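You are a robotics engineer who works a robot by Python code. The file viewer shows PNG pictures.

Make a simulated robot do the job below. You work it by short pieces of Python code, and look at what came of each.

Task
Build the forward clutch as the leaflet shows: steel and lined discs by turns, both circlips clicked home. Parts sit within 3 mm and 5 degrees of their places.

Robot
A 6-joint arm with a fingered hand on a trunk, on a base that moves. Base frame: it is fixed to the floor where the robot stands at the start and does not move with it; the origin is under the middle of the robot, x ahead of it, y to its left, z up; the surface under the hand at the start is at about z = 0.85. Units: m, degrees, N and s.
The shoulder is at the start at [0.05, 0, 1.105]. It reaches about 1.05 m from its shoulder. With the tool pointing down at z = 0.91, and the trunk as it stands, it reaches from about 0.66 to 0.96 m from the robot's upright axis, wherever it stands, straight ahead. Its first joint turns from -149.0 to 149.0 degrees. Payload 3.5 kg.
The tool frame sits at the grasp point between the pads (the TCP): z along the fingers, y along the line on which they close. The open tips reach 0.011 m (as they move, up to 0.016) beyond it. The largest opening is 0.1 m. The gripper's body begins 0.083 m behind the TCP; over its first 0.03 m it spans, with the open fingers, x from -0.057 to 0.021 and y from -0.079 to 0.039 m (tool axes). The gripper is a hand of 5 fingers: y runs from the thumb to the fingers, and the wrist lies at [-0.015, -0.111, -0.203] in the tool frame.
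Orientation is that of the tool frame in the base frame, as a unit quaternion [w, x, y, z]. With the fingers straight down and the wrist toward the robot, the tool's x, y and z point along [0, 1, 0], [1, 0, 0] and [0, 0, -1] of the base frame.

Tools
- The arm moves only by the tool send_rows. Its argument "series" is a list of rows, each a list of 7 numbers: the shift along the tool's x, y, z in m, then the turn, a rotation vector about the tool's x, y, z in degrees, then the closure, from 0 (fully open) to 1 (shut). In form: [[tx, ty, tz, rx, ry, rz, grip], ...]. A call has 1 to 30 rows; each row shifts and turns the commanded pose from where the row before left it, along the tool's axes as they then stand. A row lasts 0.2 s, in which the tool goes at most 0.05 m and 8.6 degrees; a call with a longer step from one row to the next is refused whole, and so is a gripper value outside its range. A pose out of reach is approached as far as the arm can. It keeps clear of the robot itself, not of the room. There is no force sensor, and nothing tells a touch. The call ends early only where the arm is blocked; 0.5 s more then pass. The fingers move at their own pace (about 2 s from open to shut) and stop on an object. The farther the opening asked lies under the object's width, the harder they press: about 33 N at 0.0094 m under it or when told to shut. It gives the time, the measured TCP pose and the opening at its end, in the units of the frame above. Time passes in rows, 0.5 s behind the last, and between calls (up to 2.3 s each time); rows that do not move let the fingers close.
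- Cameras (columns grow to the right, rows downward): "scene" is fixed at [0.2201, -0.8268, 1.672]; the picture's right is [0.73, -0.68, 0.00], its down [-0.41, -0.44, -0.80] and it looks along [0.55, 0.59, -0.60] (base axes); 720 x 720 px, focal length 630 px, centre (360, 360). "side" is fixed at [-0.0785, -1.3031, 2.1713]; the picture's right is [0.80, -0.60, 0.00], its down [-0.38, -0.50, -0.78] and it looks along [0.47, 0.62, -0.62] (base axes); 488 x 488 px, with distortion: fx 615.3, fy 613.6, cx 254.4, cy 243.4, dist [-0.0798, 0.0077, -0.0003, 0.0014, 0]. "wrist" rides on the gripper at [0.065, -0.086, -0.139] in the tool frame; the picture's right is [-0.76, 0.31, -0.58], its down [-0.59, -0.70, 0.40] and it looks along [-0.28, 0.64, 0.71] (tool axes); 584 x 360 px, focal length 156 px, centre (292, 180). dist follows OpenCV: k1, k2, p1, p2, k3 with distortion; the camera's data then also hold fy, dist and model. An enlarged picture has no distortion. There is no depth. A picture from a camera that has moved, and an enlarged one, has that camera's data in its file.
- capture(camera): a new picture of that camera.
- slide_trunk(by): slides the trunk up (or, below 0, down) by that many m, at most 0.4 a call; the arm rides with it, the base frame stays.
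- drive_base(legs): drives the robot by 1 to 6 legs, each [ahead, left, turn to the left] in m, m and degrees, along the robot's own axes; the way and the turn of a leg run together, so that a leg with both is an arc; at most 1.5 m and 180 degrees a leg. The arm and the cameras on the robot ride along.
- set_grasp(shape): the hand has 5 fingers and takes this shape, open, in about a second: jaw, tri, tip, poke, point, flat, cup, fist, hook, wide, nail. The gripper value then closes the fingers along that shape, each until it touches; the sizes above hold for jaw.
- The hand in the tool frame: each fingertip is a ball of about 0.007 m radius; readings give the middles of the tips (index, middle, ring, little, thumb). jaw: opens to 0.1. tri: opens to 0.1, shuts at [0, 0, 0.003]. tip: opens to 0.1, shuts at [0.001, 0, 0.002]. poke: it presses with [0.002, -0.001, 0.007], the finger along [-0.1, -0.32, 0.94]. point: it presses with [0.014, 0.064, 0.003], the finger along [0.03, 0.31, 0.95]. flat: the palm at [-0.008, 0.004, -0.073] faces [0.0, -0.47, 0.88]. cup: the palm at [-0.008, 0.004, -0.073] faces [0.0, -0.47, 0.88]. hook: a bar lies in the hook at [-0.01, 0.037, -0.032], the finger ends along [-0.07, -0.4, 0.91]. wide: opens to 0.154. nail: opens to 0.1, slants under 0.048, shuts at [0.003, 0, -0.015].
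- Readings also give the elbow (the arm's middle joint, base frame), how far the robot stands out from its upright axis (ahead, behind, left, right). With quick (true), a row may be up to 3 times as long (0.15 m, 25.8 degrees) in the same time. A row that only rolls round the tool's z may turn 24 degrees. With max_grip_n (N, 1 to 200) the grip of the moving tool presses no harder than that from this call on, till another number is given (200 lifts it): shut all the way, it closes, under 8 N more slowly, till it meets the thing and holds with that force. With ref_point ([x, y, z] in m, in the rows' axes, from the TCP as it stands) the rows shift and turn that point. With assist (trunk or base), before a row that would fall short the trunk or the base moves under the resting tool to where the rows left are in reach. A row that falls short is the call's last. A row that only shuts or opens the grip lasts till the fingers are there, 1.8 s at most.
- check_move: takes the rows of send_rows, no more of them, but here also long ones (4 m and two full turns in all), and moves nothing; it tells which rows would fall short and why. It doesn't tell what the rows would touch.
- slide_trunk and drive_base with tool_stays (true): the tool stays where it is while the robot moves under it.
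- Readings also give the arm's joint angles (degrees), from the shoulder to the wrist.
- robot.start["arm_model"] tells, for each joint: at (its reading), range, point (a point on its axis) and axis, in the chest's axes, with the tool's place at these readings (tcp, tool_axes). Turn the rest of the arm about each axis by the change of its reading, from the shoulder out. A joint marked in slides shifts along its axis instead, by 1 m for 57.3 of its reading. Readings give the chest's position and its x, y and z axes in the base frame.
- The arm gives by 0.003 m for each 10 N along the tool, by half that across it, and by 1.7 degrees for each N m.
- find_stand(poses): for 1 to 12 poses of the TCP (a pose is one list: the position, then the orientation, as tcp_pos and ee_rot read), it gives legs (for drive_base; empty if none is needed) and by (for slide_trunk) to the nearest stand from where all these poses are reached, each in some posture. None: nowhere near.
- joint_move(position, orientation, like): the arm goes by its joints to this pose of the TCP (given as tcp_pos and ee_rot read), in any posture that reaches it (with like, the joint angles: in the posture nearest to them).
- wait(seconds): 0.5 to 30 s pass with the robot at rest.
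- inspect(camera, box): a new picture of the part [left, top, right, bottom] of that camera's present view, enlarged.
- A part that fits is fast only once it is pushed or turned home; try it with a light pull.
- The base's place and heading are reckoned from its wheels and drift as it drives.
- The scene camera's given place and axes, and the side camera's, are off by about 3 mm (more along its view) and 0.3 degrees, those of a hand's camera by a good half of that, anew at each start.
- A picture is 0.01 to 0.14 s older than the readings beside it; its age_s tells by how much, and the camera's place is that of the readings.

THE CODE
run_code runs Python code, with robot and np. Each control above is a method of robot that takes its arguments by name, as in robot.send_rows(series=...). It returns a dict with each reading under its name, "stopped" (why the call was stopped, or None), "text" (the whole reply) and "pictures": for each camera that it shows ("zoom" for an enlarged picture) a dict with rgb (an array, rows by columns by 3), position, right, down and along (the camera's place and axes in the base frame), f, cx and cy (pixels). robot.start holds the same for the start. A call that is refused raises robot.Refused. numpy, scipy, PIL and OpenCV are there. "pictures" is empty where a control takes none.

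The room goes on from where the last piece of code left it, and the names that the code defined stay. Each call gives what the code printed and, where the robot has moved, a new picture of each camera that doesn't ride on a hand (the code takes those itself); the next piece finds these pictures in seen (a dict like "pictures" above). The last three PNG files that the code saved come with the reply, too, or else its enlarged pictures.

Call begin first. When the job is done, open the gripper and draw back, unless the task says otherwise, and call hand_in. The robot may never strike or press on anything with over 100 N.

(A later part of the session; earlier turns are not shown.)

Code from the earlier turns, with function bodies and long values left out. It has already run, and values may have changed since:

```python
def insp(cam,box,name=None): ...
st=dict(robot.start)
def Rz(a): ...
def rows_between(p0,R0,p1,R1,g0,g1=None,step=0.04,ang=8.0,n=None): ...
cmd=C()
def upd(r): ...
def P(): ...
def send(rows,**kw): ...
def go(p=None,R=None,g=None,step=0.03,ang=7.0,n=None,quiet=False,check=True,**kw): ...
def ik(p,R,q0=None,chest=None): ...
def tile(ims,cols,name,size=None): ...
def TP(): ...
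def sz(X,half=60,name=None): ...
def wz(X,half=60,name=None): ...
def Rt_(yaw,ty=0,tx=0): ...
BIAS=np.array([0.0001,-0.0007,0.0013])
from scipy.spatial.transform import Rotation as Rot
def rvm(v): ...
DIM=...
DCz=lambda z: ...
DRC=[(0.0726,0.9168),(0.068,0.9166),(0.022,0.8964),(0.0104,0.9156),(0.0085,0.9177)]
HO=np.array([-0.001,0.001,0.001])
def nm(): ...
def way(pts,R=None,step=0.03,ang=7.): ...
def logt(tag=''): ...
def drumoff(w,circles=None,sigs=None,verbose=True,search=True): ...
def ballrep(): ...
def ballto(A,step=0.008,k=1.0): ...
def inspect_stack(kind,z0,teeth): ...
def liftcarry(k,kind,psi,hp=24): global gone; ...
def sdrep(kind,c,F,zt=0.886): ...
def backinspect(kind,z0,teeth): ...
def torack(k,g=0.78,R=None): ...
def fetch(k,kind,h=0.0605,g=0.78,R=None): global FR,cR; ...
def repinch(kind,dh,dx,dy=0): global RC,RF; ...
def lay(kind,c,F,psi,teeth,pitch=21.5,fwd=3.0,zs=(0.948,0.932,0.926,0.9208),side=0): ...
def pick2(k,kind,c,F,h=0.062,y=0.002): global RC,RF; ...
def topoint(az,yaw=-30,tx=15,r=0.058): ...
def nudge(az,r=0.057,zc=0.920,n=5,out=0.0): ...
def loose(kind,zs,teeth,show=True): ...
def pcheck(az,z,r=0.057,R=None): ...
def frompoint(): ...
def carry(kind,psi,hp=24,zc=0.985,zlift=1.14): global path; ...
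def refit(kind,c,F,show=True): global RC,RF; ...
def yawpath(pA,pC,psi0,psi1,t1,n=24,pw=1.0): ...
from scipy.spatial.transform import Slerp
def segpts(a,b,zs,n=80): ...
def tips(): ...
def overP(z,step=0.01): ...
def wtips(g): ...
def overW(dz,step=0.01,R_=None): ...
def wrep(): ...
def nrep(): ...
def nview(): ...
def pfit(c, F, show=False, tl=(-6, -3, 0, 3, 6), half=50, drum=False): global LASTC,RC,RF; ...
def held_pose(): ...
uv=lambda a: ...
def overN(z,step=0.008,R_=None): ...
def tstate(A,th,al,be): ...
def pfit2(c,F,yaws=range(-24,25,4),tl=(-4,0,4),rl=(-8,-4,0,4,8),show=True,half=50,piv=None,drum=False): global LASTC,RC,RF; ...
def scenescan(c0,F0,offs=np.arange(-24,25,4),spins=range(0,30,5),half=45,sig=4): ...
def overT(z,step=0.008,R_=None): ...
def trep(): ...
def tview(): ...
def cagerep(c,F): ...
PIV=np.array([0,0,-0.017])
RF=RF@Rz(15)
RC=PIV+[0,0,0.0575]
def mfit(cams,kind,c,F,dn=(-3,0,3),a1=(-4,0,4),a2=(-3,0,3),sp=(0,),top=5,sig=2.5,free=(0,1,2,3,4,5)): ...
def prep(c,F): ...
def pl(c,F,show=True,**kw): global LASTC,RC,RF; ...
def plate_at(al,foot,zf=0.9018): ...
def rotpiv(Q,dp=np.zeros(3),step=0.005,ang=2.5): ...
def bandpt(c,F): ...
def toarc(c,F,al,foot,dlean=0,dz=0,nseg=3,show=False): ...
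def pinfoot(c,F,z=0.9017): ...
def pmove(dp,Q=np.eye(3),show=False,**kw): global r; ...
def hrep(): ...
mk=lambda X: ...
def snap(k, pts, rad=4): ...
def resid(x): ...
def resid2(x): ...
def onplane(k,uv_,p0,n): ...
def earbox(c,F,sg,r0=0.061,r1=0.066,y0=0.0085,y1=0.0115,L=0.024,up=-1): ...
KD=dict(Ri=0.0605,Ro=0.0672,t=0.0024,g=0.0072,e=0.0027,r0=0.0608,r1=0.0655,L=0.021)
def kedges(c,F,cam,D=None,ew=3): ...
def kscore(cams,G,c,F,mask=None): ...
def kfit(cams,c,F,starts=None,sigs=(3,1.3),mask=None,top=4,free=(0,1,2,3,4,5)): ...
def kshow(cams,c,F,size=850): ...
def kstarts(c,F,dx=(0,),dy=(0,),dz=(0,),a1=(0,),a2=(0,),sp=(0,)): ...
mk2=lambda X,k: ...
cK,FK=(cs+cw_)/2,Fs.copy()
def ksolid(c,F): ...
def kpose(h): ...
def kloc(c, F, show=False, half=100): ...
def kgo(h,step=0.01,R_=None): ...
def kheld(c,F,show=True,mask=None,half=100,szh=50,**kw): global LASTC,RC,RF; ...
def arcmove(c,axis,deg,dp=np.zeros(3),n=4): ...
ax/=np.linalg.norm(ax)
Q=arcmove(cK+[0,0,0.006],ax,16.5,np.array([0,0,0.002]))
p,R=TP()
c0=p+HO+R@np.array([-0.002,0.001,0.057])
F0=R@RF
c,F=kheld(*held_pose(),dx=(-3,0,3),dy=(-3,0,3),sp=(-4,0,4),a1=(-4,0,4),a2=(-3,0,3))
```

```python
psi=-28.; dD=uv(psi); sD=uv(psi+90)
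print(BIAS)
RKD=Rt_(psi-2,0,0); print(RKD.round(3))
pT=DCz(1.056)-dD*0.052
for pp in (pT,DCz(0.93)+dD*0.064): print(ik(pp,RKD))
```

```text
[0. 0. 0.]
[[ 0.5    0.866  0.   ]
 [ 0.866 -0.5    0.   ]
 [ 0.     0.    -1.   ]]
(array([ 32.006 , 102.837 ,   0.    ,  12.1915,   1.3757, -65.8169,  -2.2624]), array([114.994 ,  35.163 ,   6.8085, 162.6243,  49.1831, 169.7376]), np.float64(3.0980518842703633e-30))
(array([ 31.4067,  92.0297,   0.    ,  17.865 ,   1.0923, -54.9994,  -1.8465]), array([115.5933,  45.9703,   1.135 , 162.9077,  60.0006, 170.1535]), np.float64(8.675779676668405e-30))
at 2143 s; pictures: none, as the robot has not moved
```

```python
def smooth(p1,R1,n):
    p0,R0=cmd.p.copy(),cmd.R.copy(); sl=Slerp([0,1],Rot.from_matrix([R0,R1])); rows=[]; p,R=p0,R0
    for s_ in np.linspace(0,1,n+1)[1:]:
        u=s_*s_*(3-2*s_); q=p0+(p1-p0)*u; S=sl(u).as_matrix(); rows+=rows_between(p,R,q,S,cmd.g,step=0.045,ang=8); p,R=q,S
    t=robot.check_move(series=rows[:30])['text']
    if 'every row is in reach' not in t: print(t); raise RuntimeError('reach')
    send(rows)
smooth(np.array([0.70,-0.15,1.05]),Rt_(-14,0,0),28); logt()
smooth(pT+[0,0.002,0.004],RKD,30); upd(robot.wait(seconds=1.5)); logt()
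HO[:]=np.array([-0.5,-0.8,-0.6])*1e-3
def kpl(c,F,show=True,mask=None,szh=62,free=(0,1,2,3,4,5),**kw):
    global RC,RF,LASTC
    cams=[sz(c,szh),drumoff(wz(c-HO+[0,0,-0.01],125),DRC[:2],verbose=False)]; LASTC=cams
    c,F=kfit(cams,c,F,starts=kstarts(c,F,**kw),mask=mask,free=free); p,R=TP(); RC=R.T@(c-p-HO); RF=R.T@F
    r=krep(c,F)
    if show: kshow(cams,c,F)
    return c,F,r
def krep(c,F):
    n=F[:,2]; al=np.degrees(np.arccos(n[2])); hd=np.degrees(np.arctan2(-n[1],-n[0])); dn=np.cross(n,np.cross(n,[0,0,1.])); dn/=np.linalg.norm(dn)
    b=c+dn*KD['Ro']-n*0.0012-DCz(0); ax=np.cross(n,[0,0,1.]); Ql=Rot.from_rotvec(ax/np.linalg.norm(ax)*np.arccos(n[2])).as_matrix(); e=Ql@F[:,0]; o=c-DCz(0)
    X=ksolid(c,F)-DCz(0); low=X[(X[:,2]<0.917)]; rr=np.hypot(low[:,0],low[:,1]).max()*1000 if len(low) else 0
    print('incl %.1f heading %.1f | foot along %.1f side %.1f z %.4f | centre along %.1f side %.1f z %.4f | gap az %.1f | max r in bore %.1f'%(al,hd,b@dD*1000,b@sD*1000,b[2],o@dD*1000,o@sD*1000,c[2],np.degrees(np.arctan2(e[1],e[0])),rr),'HO',(HO*1000).round(1)); return al,hd,b
c,F,r=kpl(*held_pose(),dx=(-3,0,3),dy=(-3,0,3),sp=(-4,0,4),a1=(-4,0,4),a2=(-3,0,3)); print(RC*1000,RF[:,2]); hrep()
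```

```text
2149.2 [[8.1, 5.0, 2.5], [-10.6, 3.4, 3.8], [1.0, -2.8, 1.4]] 0.0001 [ 2.2 -2.8 -2.3]
 2157.9 [[8.1, 5.0, 2.5], [-10.6, 3.4, 3.8], [1.0, -2.8, 1.4]] 0.0001 [ 0.2 -1.6 -2.5]
kscore 0.77 c [ 0.6717 -0.4865  1.0044] n [-0.904  0.428 -0.017] gap dir [0.217 0.491 0.844]
incl 90.9 heading -25.3 | foot along -48.4 side -4.1 z 0.9372 | centre along -50.7 side -4.2 z 1.0044 | gap az 7.1 | max r in bore 0.0 HO [-0.8 -0.9 -0.7]
[-4.195   2.1763 53.6262] [-0.0838 -0.9964  0.0154]
TCP along -52.8 side -0.1 z 1.0580 | tips along [-47.5 -49.8 -55.5] z [1.0535 1.0522 1.0546] zerr -2.5 lean 0.1
at 2158 s; pictures: scene, side, p253.png
```

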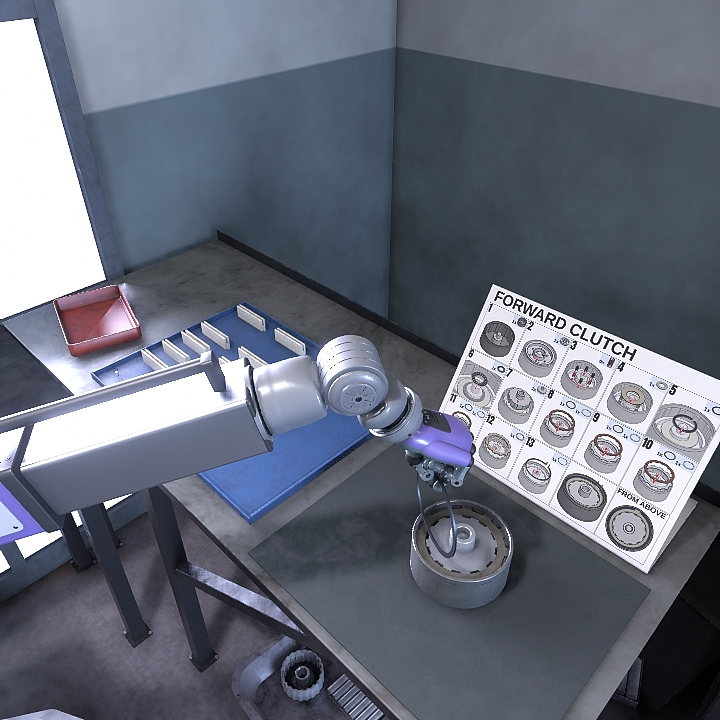

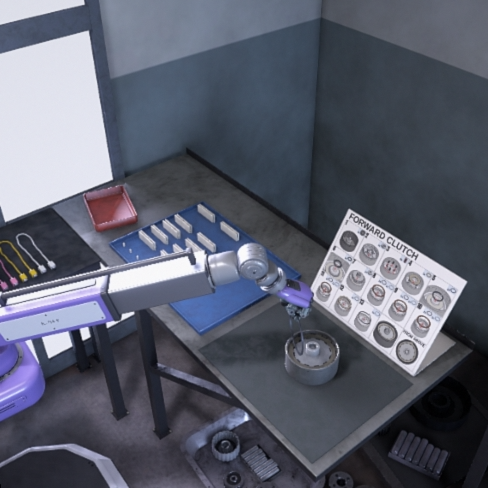

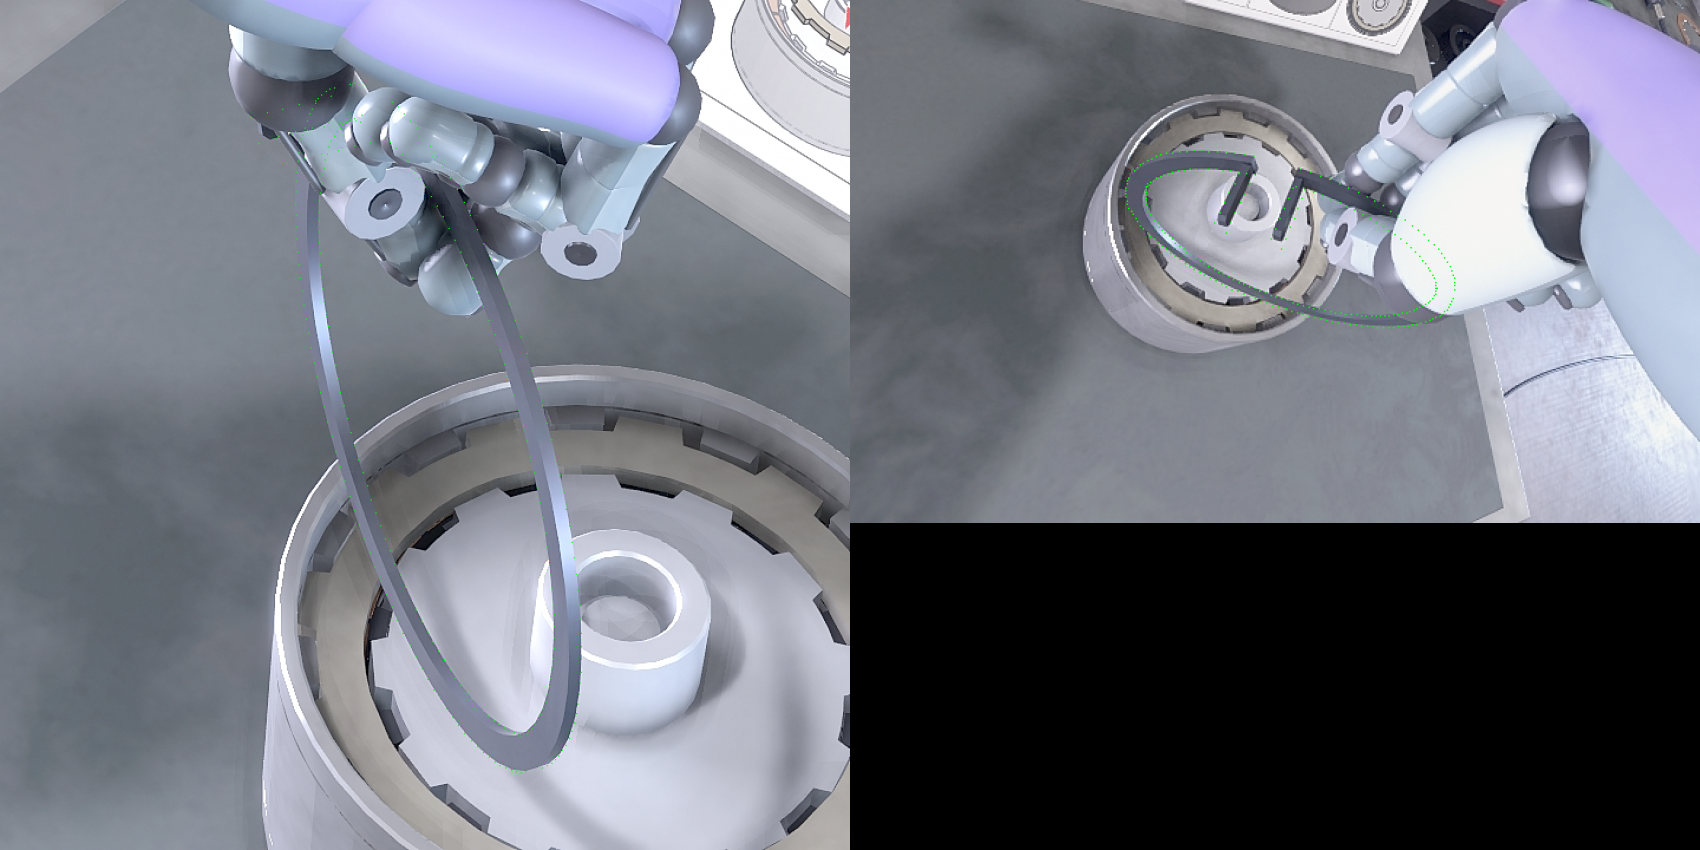

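```python
a=insp('scene',[548,455,668,575]); b=insp('scene',[505,425,625,545])
tile([b['rgb'],a['rgb']],2,nm(),size=850)
print({k:DIM[k] for k in ('P','K')})
```

```text
{'P': {'Ri': 0.0524, 'Ro': 0.0626, 'Rt': 0.067, 'w': 0.015, 't': 0.005}, 'K': {'Ri': 0.0605, 'Ro': 0.0672, 't': 0.0024}}
at 2158 s; pictures: p254.png
```

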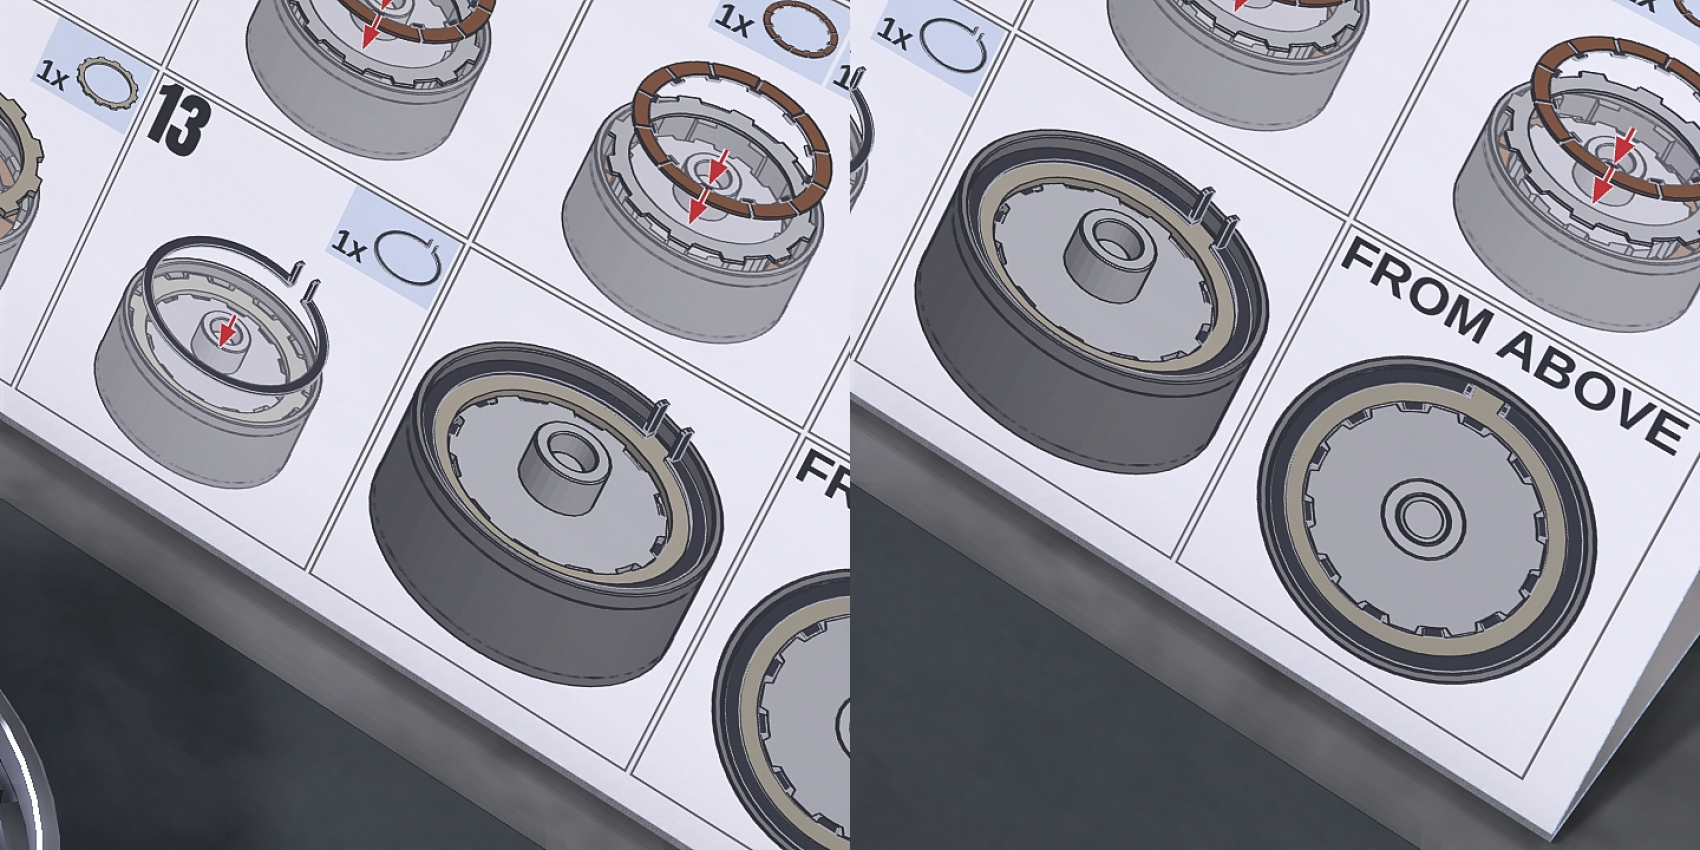

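```python
psi=-30.4; dD=uv(psi); sD=uv(psi+90)
Q=Rz(-5.0); p,R=TP(); b=r[2]+DCz(0); piv=p+HO+R@PIV
b2=piv+Q@(b-piv); tgt=DCz(0.9215)-dD*0.0545
rotpiv(Q,(tgt-b2)*[1,1,0],step=0.002,ang=1.0); go(cmd.p+[0,0,(tgt-b2)[2]],step=0.003,quiet=True); upd(robot.wait(seconds=0.8)); logt()
c,F,r=kpl(*held_pose(),dx=(-2,0,2),dy=(-2,0,2),sp=(-3,0,3),a1=(-3,0,3),a2=(-3,0,3)); print(RC*1000,RF[:,2]); hrep()
```

```text
2161.6 [[8.1, 5.0, 2.5], [-10.6, 3.4, 3.8], [1.0, -2.8, 1.4]] 0.0001 [ 0.3 -2.8 -2.9]
kscore 0.79 c [ 0.6695 -0.4779  0.9896] n [-0.86   0.509 -0.02 ] gap dir [0.263 0.477 0.838]
incl 91.2 heading -30.6 | foot along -54.2 side -0.1 z 0.9224 | centre along -56.8 side -0.0 z 0.9896 | gap az 2.4 | max r in bore 0.0 HO [-1.2 -0.3 -0.3]
[-4.0225  2.6273 52.9619] [-0.0805 -0.9965  0.0207]
TCP along -59.0 side 4.0 z 1.0425 | tips along [-53.3 -56.5 -61.7] z [1.0381 1.0367 1.0391] zerr -2.9 lean -0.0
at 2162 s; pictures: scene, side, p255.png
```

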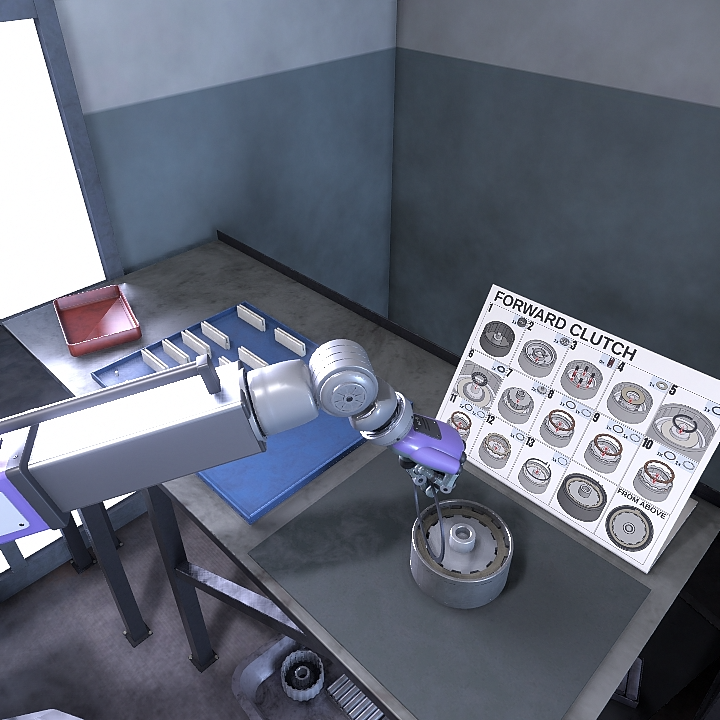

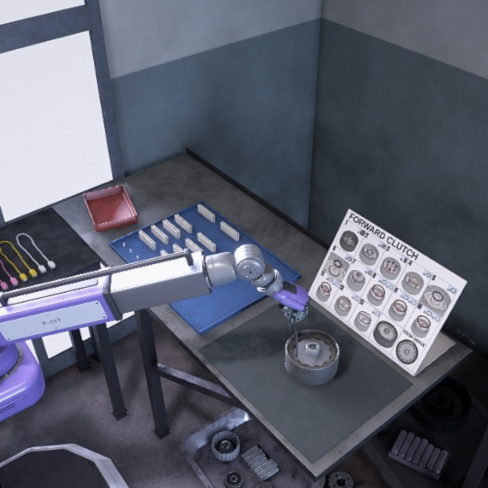

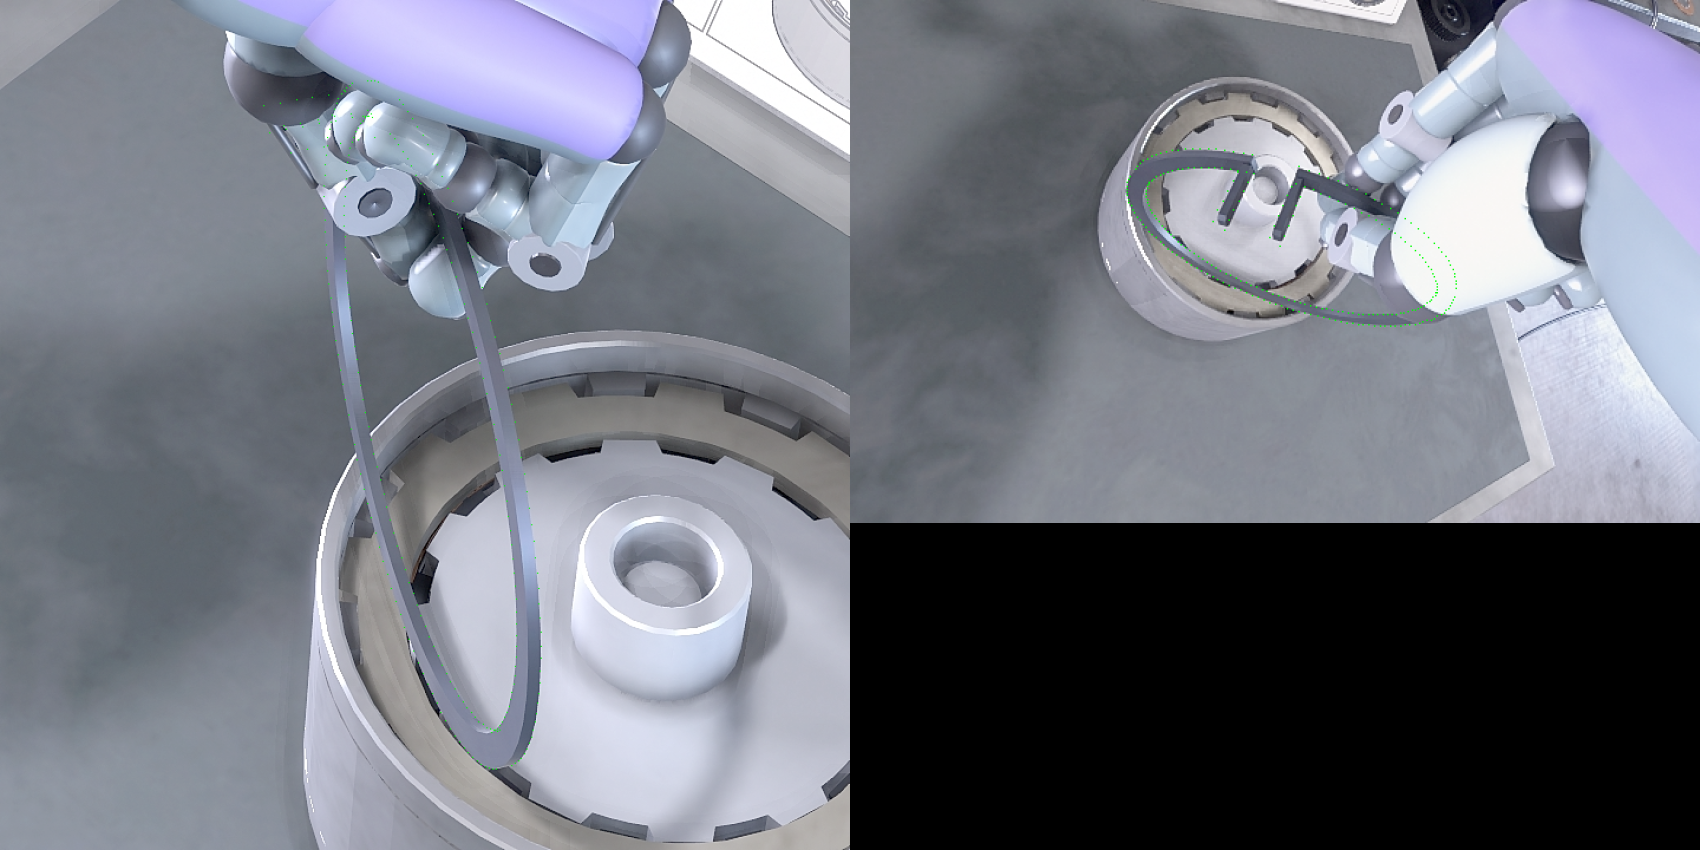

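```python
def kat(al,foot,gap=2.4,zf=0.9066):
    Q=rvm(-sD*al); Fp=Q@Rz(gap); e1=Q@dD; return DCz(zf)+dD*foot*1e-3+e1*KD['Ro']+Fp[:,2]*0.0012,Fp
def kband(c,F):
    n=F[:,2]; u=np.cross(sD,n); u/=np.linalg.norm(u); return c+u*0.06385
c1,F1=kat(90,-54.2); print(c1,F1.round(2),kband(c1,F1)-c1)
go(cmd.p+[0,0,-0.0175],step=0.002,quiet=True); logt()
def karc(al0,f0,al,foot,dz=0,nseg=4,dp=np.zeros(3)):
    b0=kband(*kat(al0,f0)); p0=cmd.p.copy(); pts=[]
    for s_ in np.linspace(0,1,nseg+1)[1:]:
        pts.append(p0+kband(*kat(al0+(al-al0)*s_,f0+(foot-f0)*s_))-b0+np.array([0,0,dz*s_])+dp*s_)
    way(pts,step=0.004); logt(); return kat(al,foot)
c1,F1=karc(91,-54.2,72,-55.5,dz=-0.001)
c,F,r=kpl(c1,F1,dx=(-2,0,2),dz=(-3,0,3),sp=(-3,0,3),a1=(-3,0,3),a2=(-3,0,3),mask=None); p,R=TP(); print('band in tool',(R.T@(kband(c,F)-p-HO)*1000).round(1)); hrep()
```

```text
[ 0.6707 -0.4786  0.9738] [[ 0.27  0.43 -0.86]
 [ 0.47  0.73  0.51]
 [ 0.84 -0.54  0.  ]] [0.     0.     0.0638]
 2163.9 [[8.1, 5.0, 2.5], [-8.6, 1.4, 4.2], [1.0, -2.8, 1.4]] 0.0001 [ 0.3 -2.5 -1.9]
 2167.0 [[8.1, 5.0, 2.5], [-8.6, 1.4, 4.2], [1.0, -2.8, 1.4]] 0.0001 [-0.2 -2.7 -2.6]
kscore 0.65 c [ 0.6867 -0.4874  0.9664] n [-0.785  0.563  0.257] gap dir [0.506 0.343 0.791]
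incl 75.1 heading -35.6 | foot along -53.3 side 2.0 z 0.9011 | centre along -37.2 side 0.5 z 0.9664 | gap az -0.6 | max r in bore 69.1 HO [-0.5 -0.4 -1.3]
band in tool [ -4.1  -3.4 -10.8]
TCP along -17.0 side 4.3 z 1.0172 | tips along [-11.3 -16.3 -19.7] z [1.0127 1.011  1.0138] zerr -2.6 lean -0.1
at 2167 s; pictures: scene, side, p256.png
```

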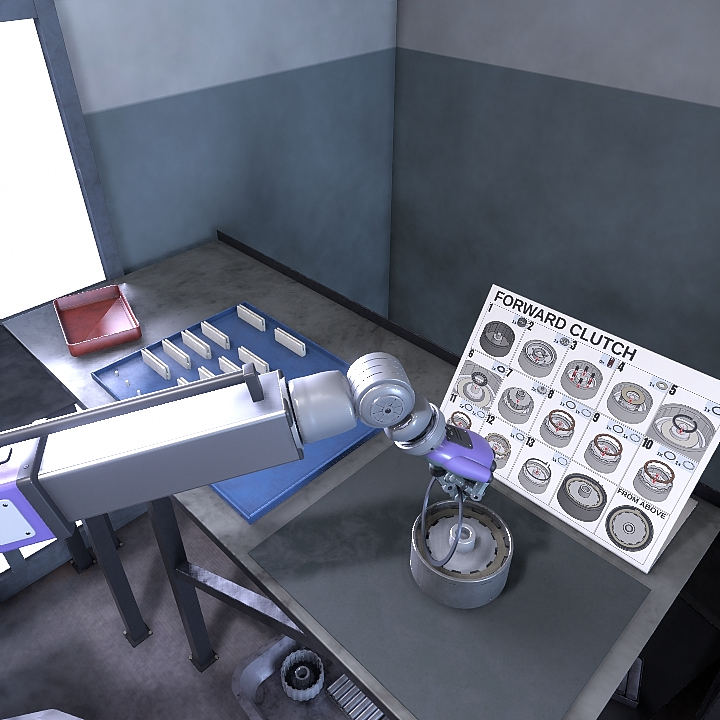

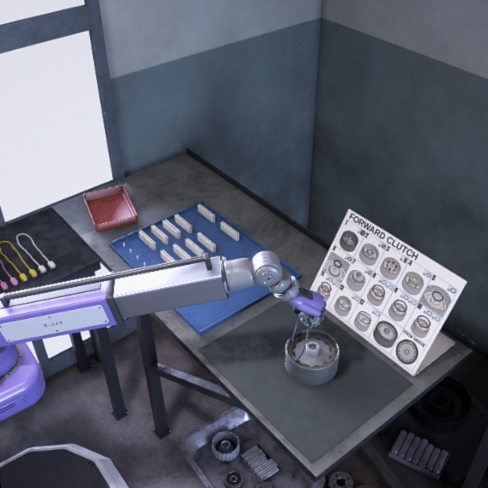

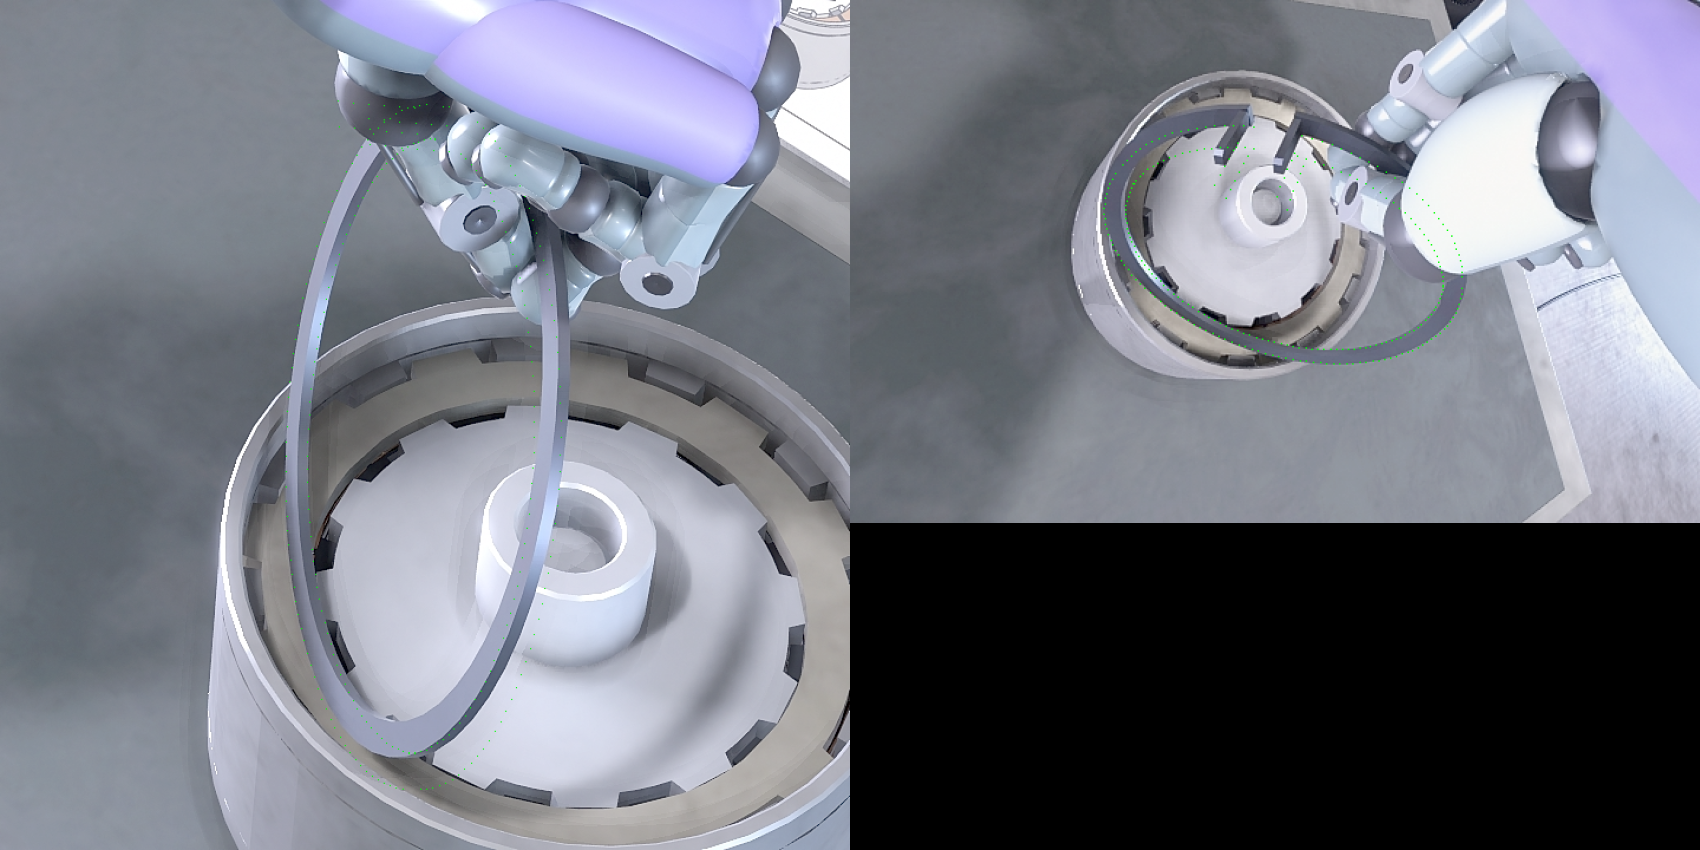

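```python
def kat2(al,hd,foot,side,gap,zf=0.9066):
    d=uv(psi+hd); s=uv(psi+hd+90); Q=rvm(-s*al); Fp=Q@Rz(gap); return DCz(zf)+dD*foot*1e-3+sD*side*1e-3+Q@d*KD['Ro']+Fp[:,2]*0.0012,Fp
def kpl2(al,foot,gap=2.4,new=True,show=True,side=(-3,0,3),hd=(-6,-3,0,3,6),da=(-4,-2,0,2,4),df=(-6,-4,-2,0,2,4),dg=(-4,0,4),szh=62):
    global RC,RF,LASTC
    c=kat2(al,0,foot,0,gap)[0]
    if new: LASTC=[sz(c,szh),drumoff(wz(c-HO+[0,0,-0.01],110),DRC[:2],verbose=False)]
    cams=LASTC
    S=[kat2(al+a,h,foot+f,s,gap+g) for a in da for h in hd for f in df for s in side for g in dg]
    c,F=kfit(cams,*S[0],starts=S,top=5); p,R=TP(); RC=R.T@(c-p-HO); RF=R.T@F; r=krep(c,F); print('band in tool',(R.T@(kband(c,F)-p-HO)*1000).round(1)); hrep()
    if show: kshow(cams,c,F)
    return c,F,r
import time; t0=time.time(); c,F,r=kpl2(71,-56,new=False); print(time.time()-t0)
```

```text
kscore 0.77 c [ 0.6897 -0.4855  0.9715] n [-0.753  0.587  0.298] gap dir [0.544 0.299 0.784]
incl 72.7 heading -38.0 | foot along -54.2 side 6.1 z 0.9070 | centre along -35.5 side 3.7 z 0.9715 | gap az -3.2 | max r in bore 64.2 HO [-0.5 -0.4 -1.3]
band in tool [ -0.5   0.6 -15.1]
TCP along -17.0 side 4.3 z 1.0172 | tips along [-11.3 -16.3 -19.7] z [1.0127 1.011  1.0138] zerr -2.6 lean -0.1
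4.337143182754517
at 2167 s; pictures: p257.png
```

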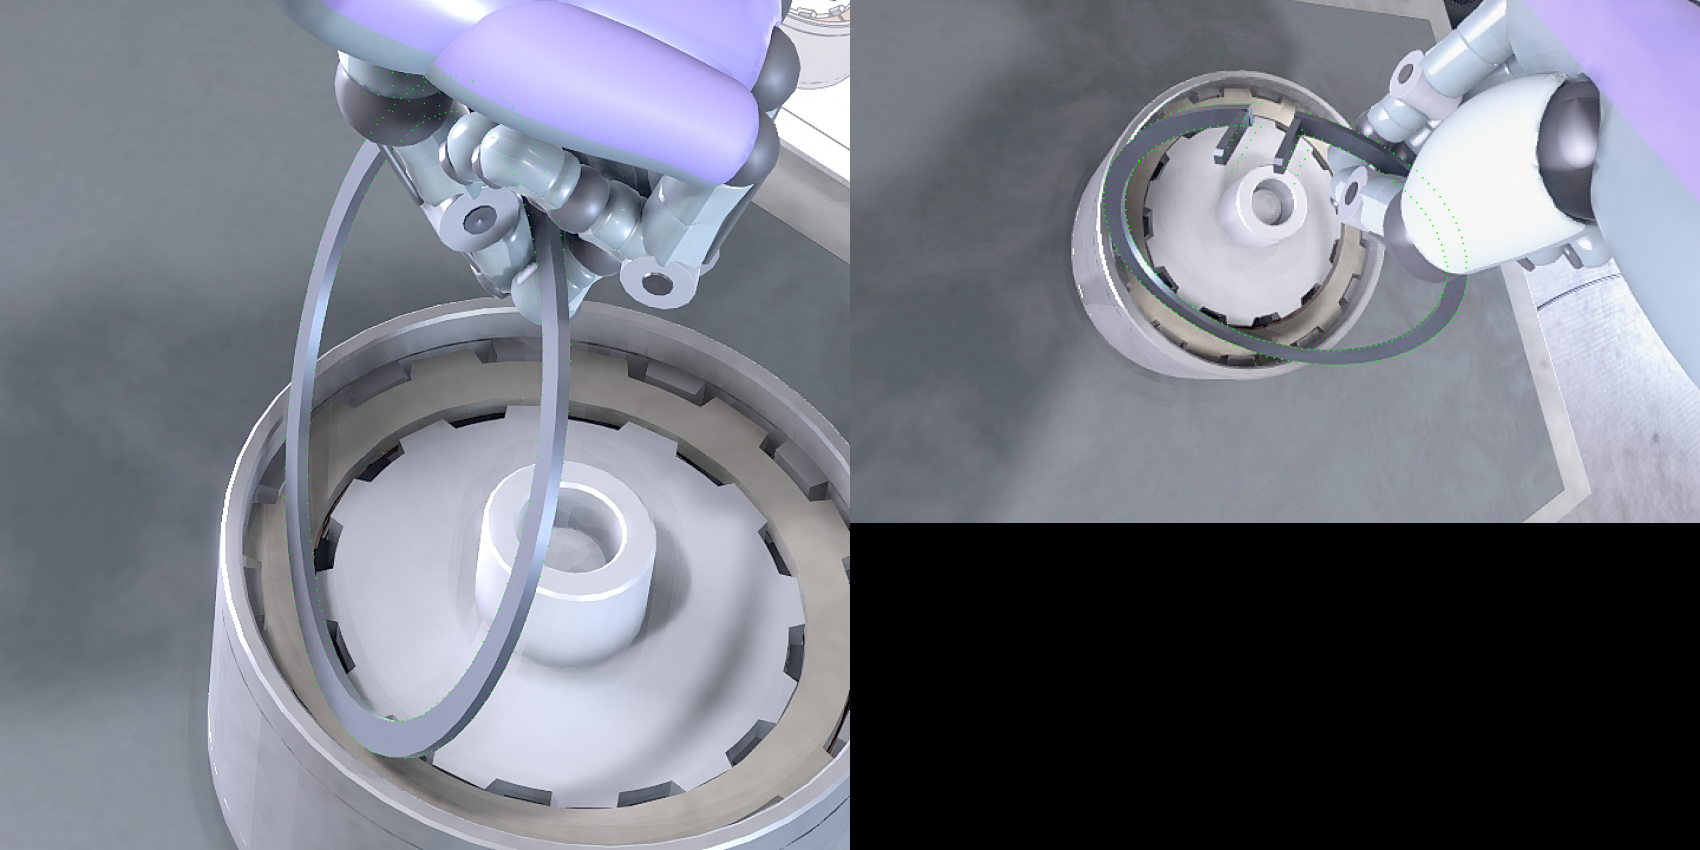

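```python
c1,F1=karc(72.7,-54.2,48,-57,dz=0.0,dp=-sD*0.004,nseg=5)
c,F,r=kpl2(48,-57,gap=1,side=(-3,0,3,6),hd=(-9,-6,-3,0,3),df=(-8,-6,-4,-2,0,2))
```

```text
2170.3 [[8.1, 5.0, 2.5], [-8.6, 1.4, 4.2], [1.0, -2.8, 1.4]] 0.0001 [ 0.7 -3.  -1.8]
kscore 0.83 c [ 0.7082 -0.4987  0.9574] n [-0.607  0.434  0.665] gap dir [0.783 0.188 0.592]
incl 48.3 heading -35.6 | foot along -56.6 side 5.6 z 0.9064 | centre along -12.9 side 1.6 z 0.9574 | gap az 1.9 | max r in bore 63.5 HO [-0.1  0.2 -1.4]
band in tool [  0.6  -0.1 -14.7]
TCP along 29.7 side 1.1 z 0.9902 | tips along [35.3 30.3 26.9] z [0.9857 0.984  0.9868] zerr -1.8 lean -0.1
at 2170 s; pictures: scene, side, p258.png
```

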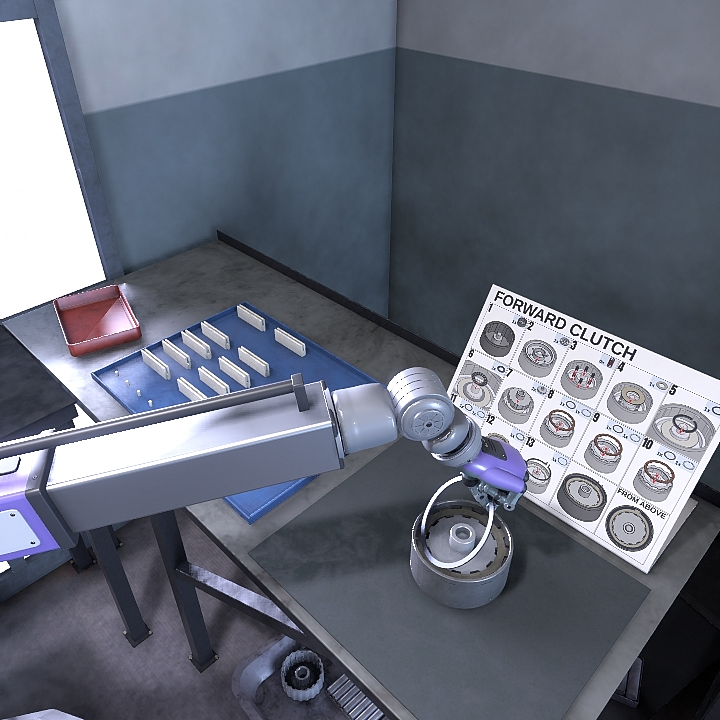

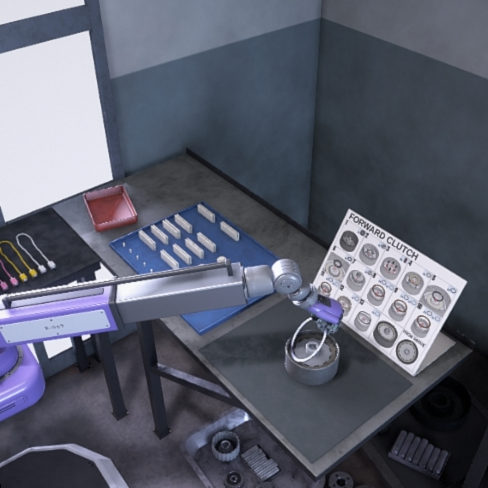

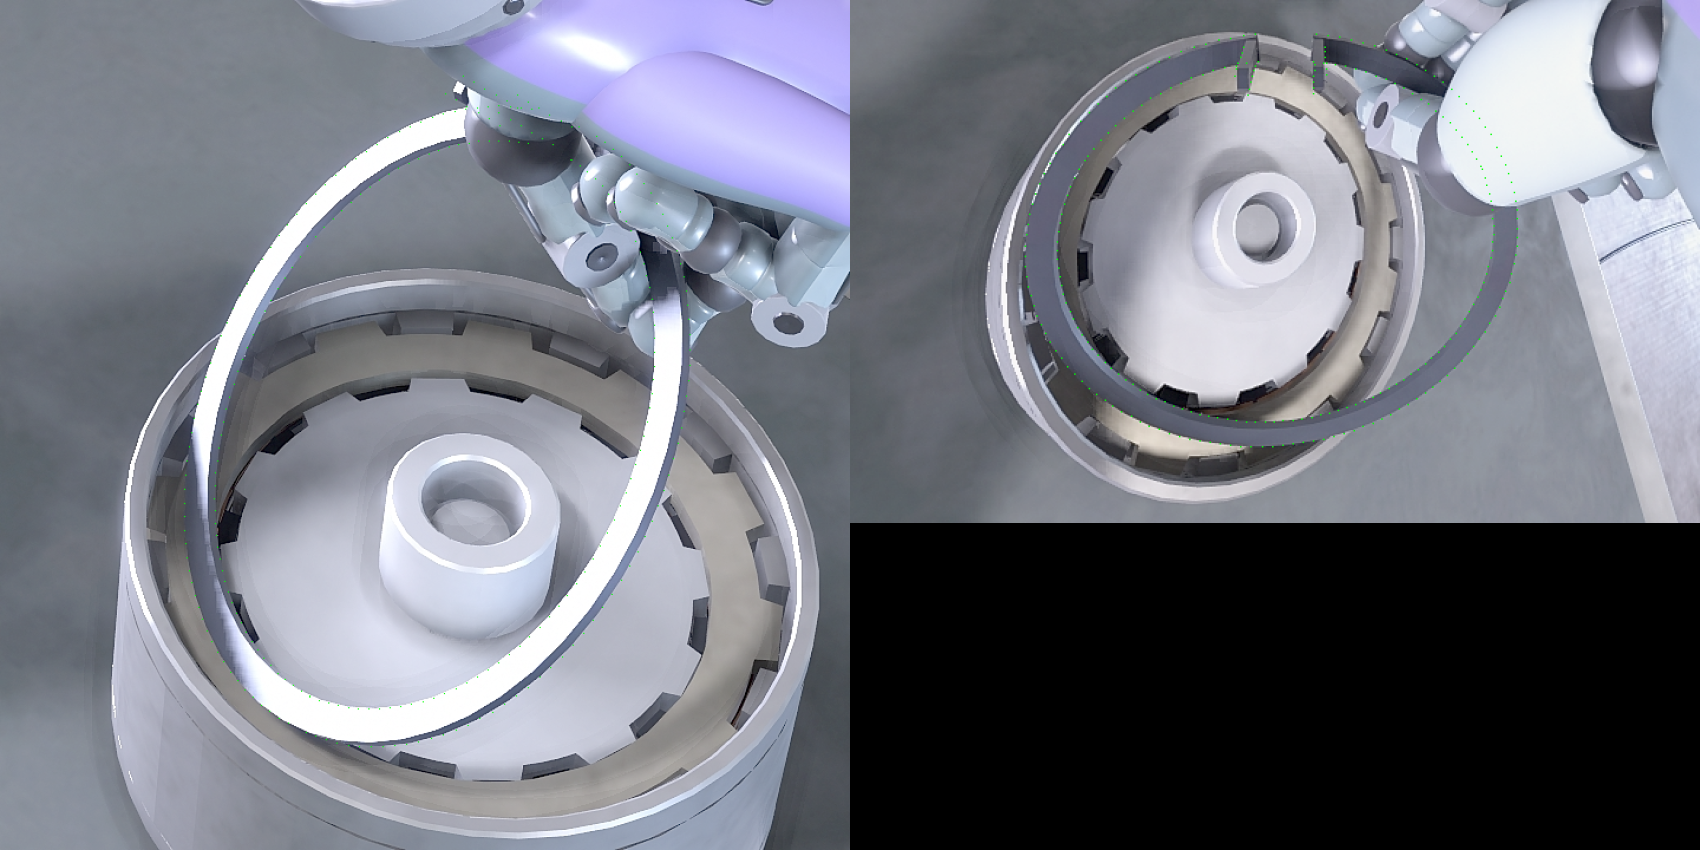

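```python
c1,F1=karc(48.3,-56.6,30,-64.5,dz=0.0,dp=-sD*0.002,nseg=4)
c,F,r=kpl2(30,-64,gap=2,side=(-3,0,3,6),hd=(-9,-6,-3,0,3),df=(-4,-2,0,2,4,6),da=(-2,0,2,4))
```

```text
2173.0 [[8.1, 5.0, 2.5], [-9.9, 1.0, 2.5], [1.0, -2.8, 1.4]] 0.0001 [ 1.2 -1.8 -1.7]
kscore 0.75 c [ 0.714  -0.5032  0.9411] n [-0.408  0.289  0.866] gap dir [0.913 0.105 0.395]
incl 30.0 heading -35.3 | foot along -63.0 side 5.6 z 0.9064 | centre along -5.6 side 0.6 z 0.9411 | gap az 2.5 | max r in bore 66.9 HO [ 0.8 -0.3 -1.5]
band in tool [  0.9   0.4 -14.9]
TCP along 49.2 side -0.2 z 0.9580 | tips along [54.9 49.4 46.5] z [0.9535 0.9535 0.9546] zerr -1.7 lean -0.1
at 2173 s; pictures: scene, side, p259.png
```

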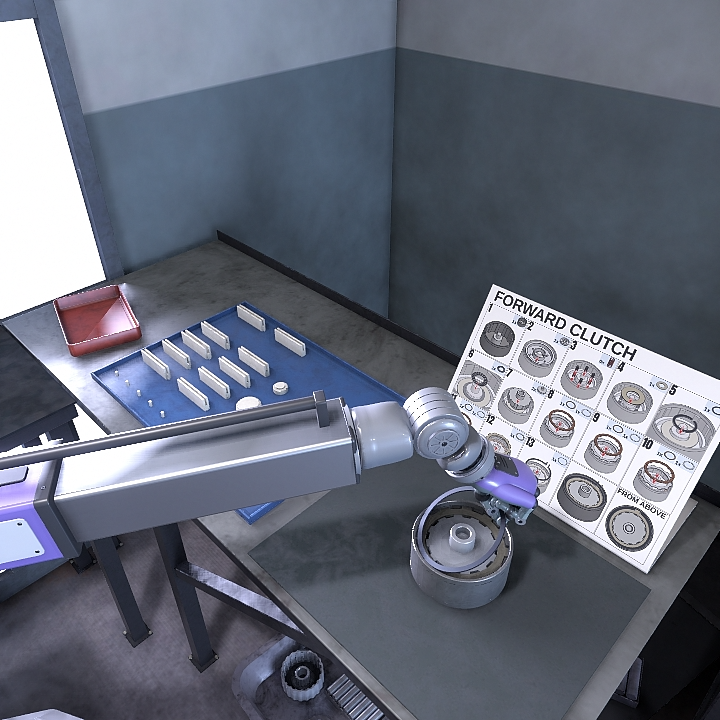

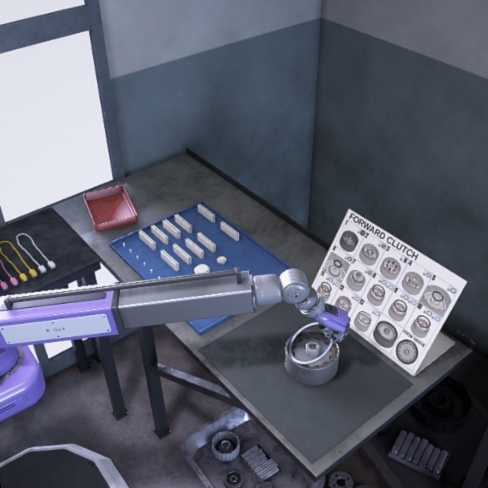

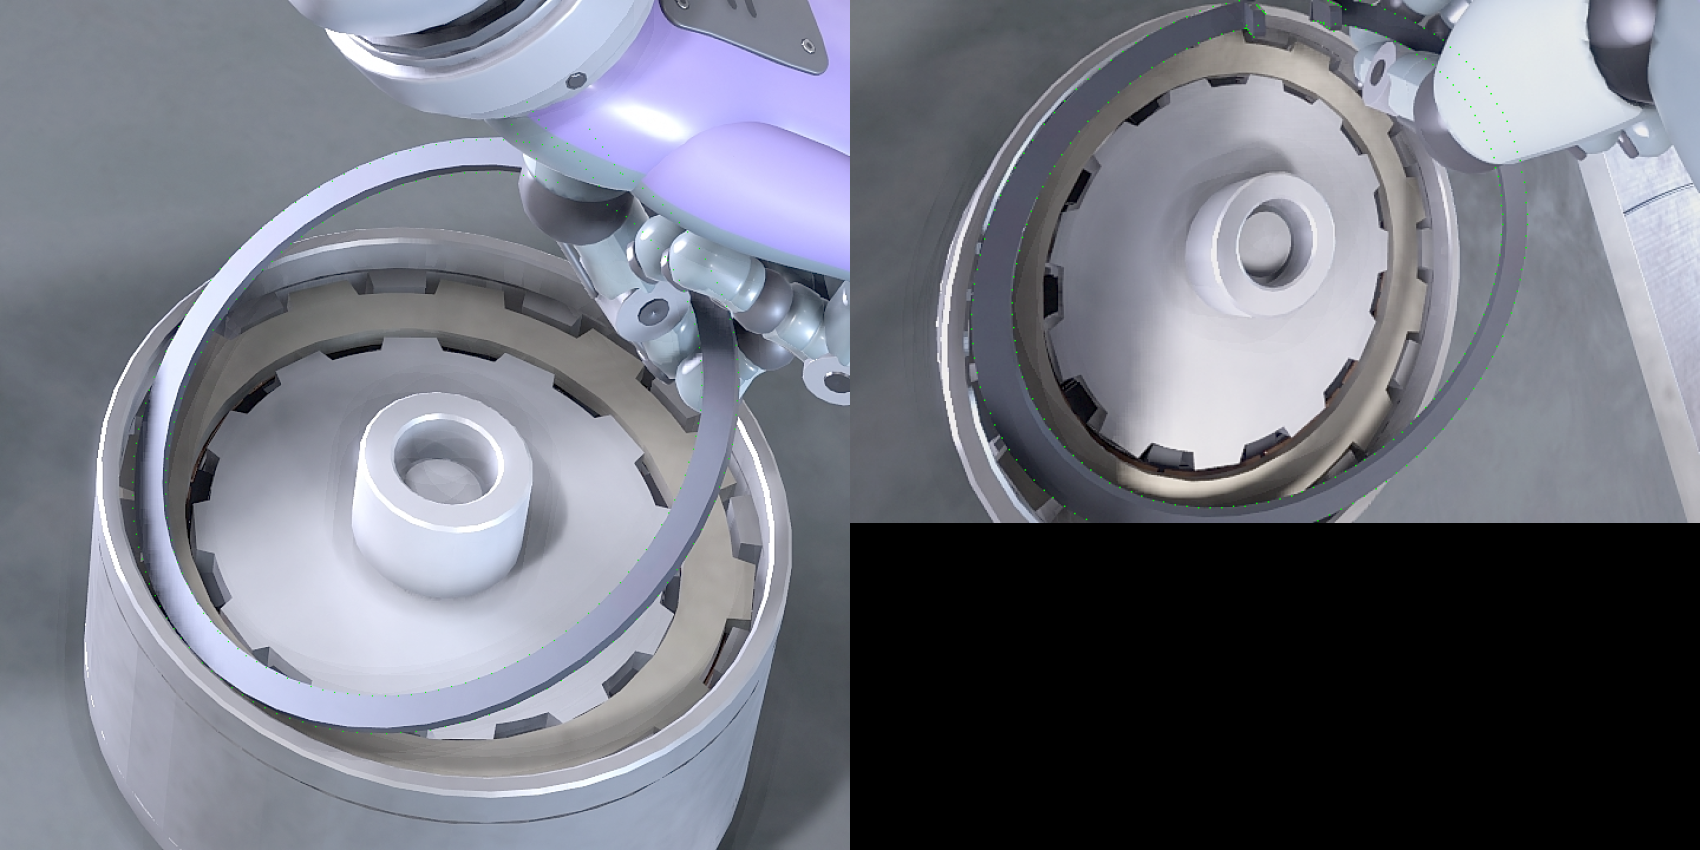

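```python
c1,F1=karc(30,-63,20,-67.3,dz=0.0,dp=-sD*0.0007,nseg=3)
c,F,r=kpl2(20,-66.5,gap=2.4,side=(0,3,6,9),hd=(-9,-6,-3,0),df=(-2,0,2,4),da=(-1,0,1,2))
```

```text
2174.6 [[8.1, 5.0, 2.5], [-9.9, 1.0, 2.5], [1.0, -2.8, 1.4]] 0.0001 [-0.  -3.4 -1.9]
kscore 0.46 c [ 0.7103 -0.5123  0.9274] n [-0.292  0.166  0.942] gap dir [0.956 0.016 0.293]
incl 19.6 heading -29.6 | foot along -67.1 side -10.0 z 0.9037 | centre along -4.2 side -9.1 z 0.9274 | gap az -0.5 | max r in bore 76.3 HO [0.5 0.4 1.1]
band in tool [-7.4  2.5 -8.9]
TCP along 54.1 side -1.5 z 0.9399 | tips along [59.7 54.2 51.4] z [0.9355 0.9354 0.9366] zerr -1.9 lean -0.1
at 2175 s; pictures: scene, side, p260.png
```

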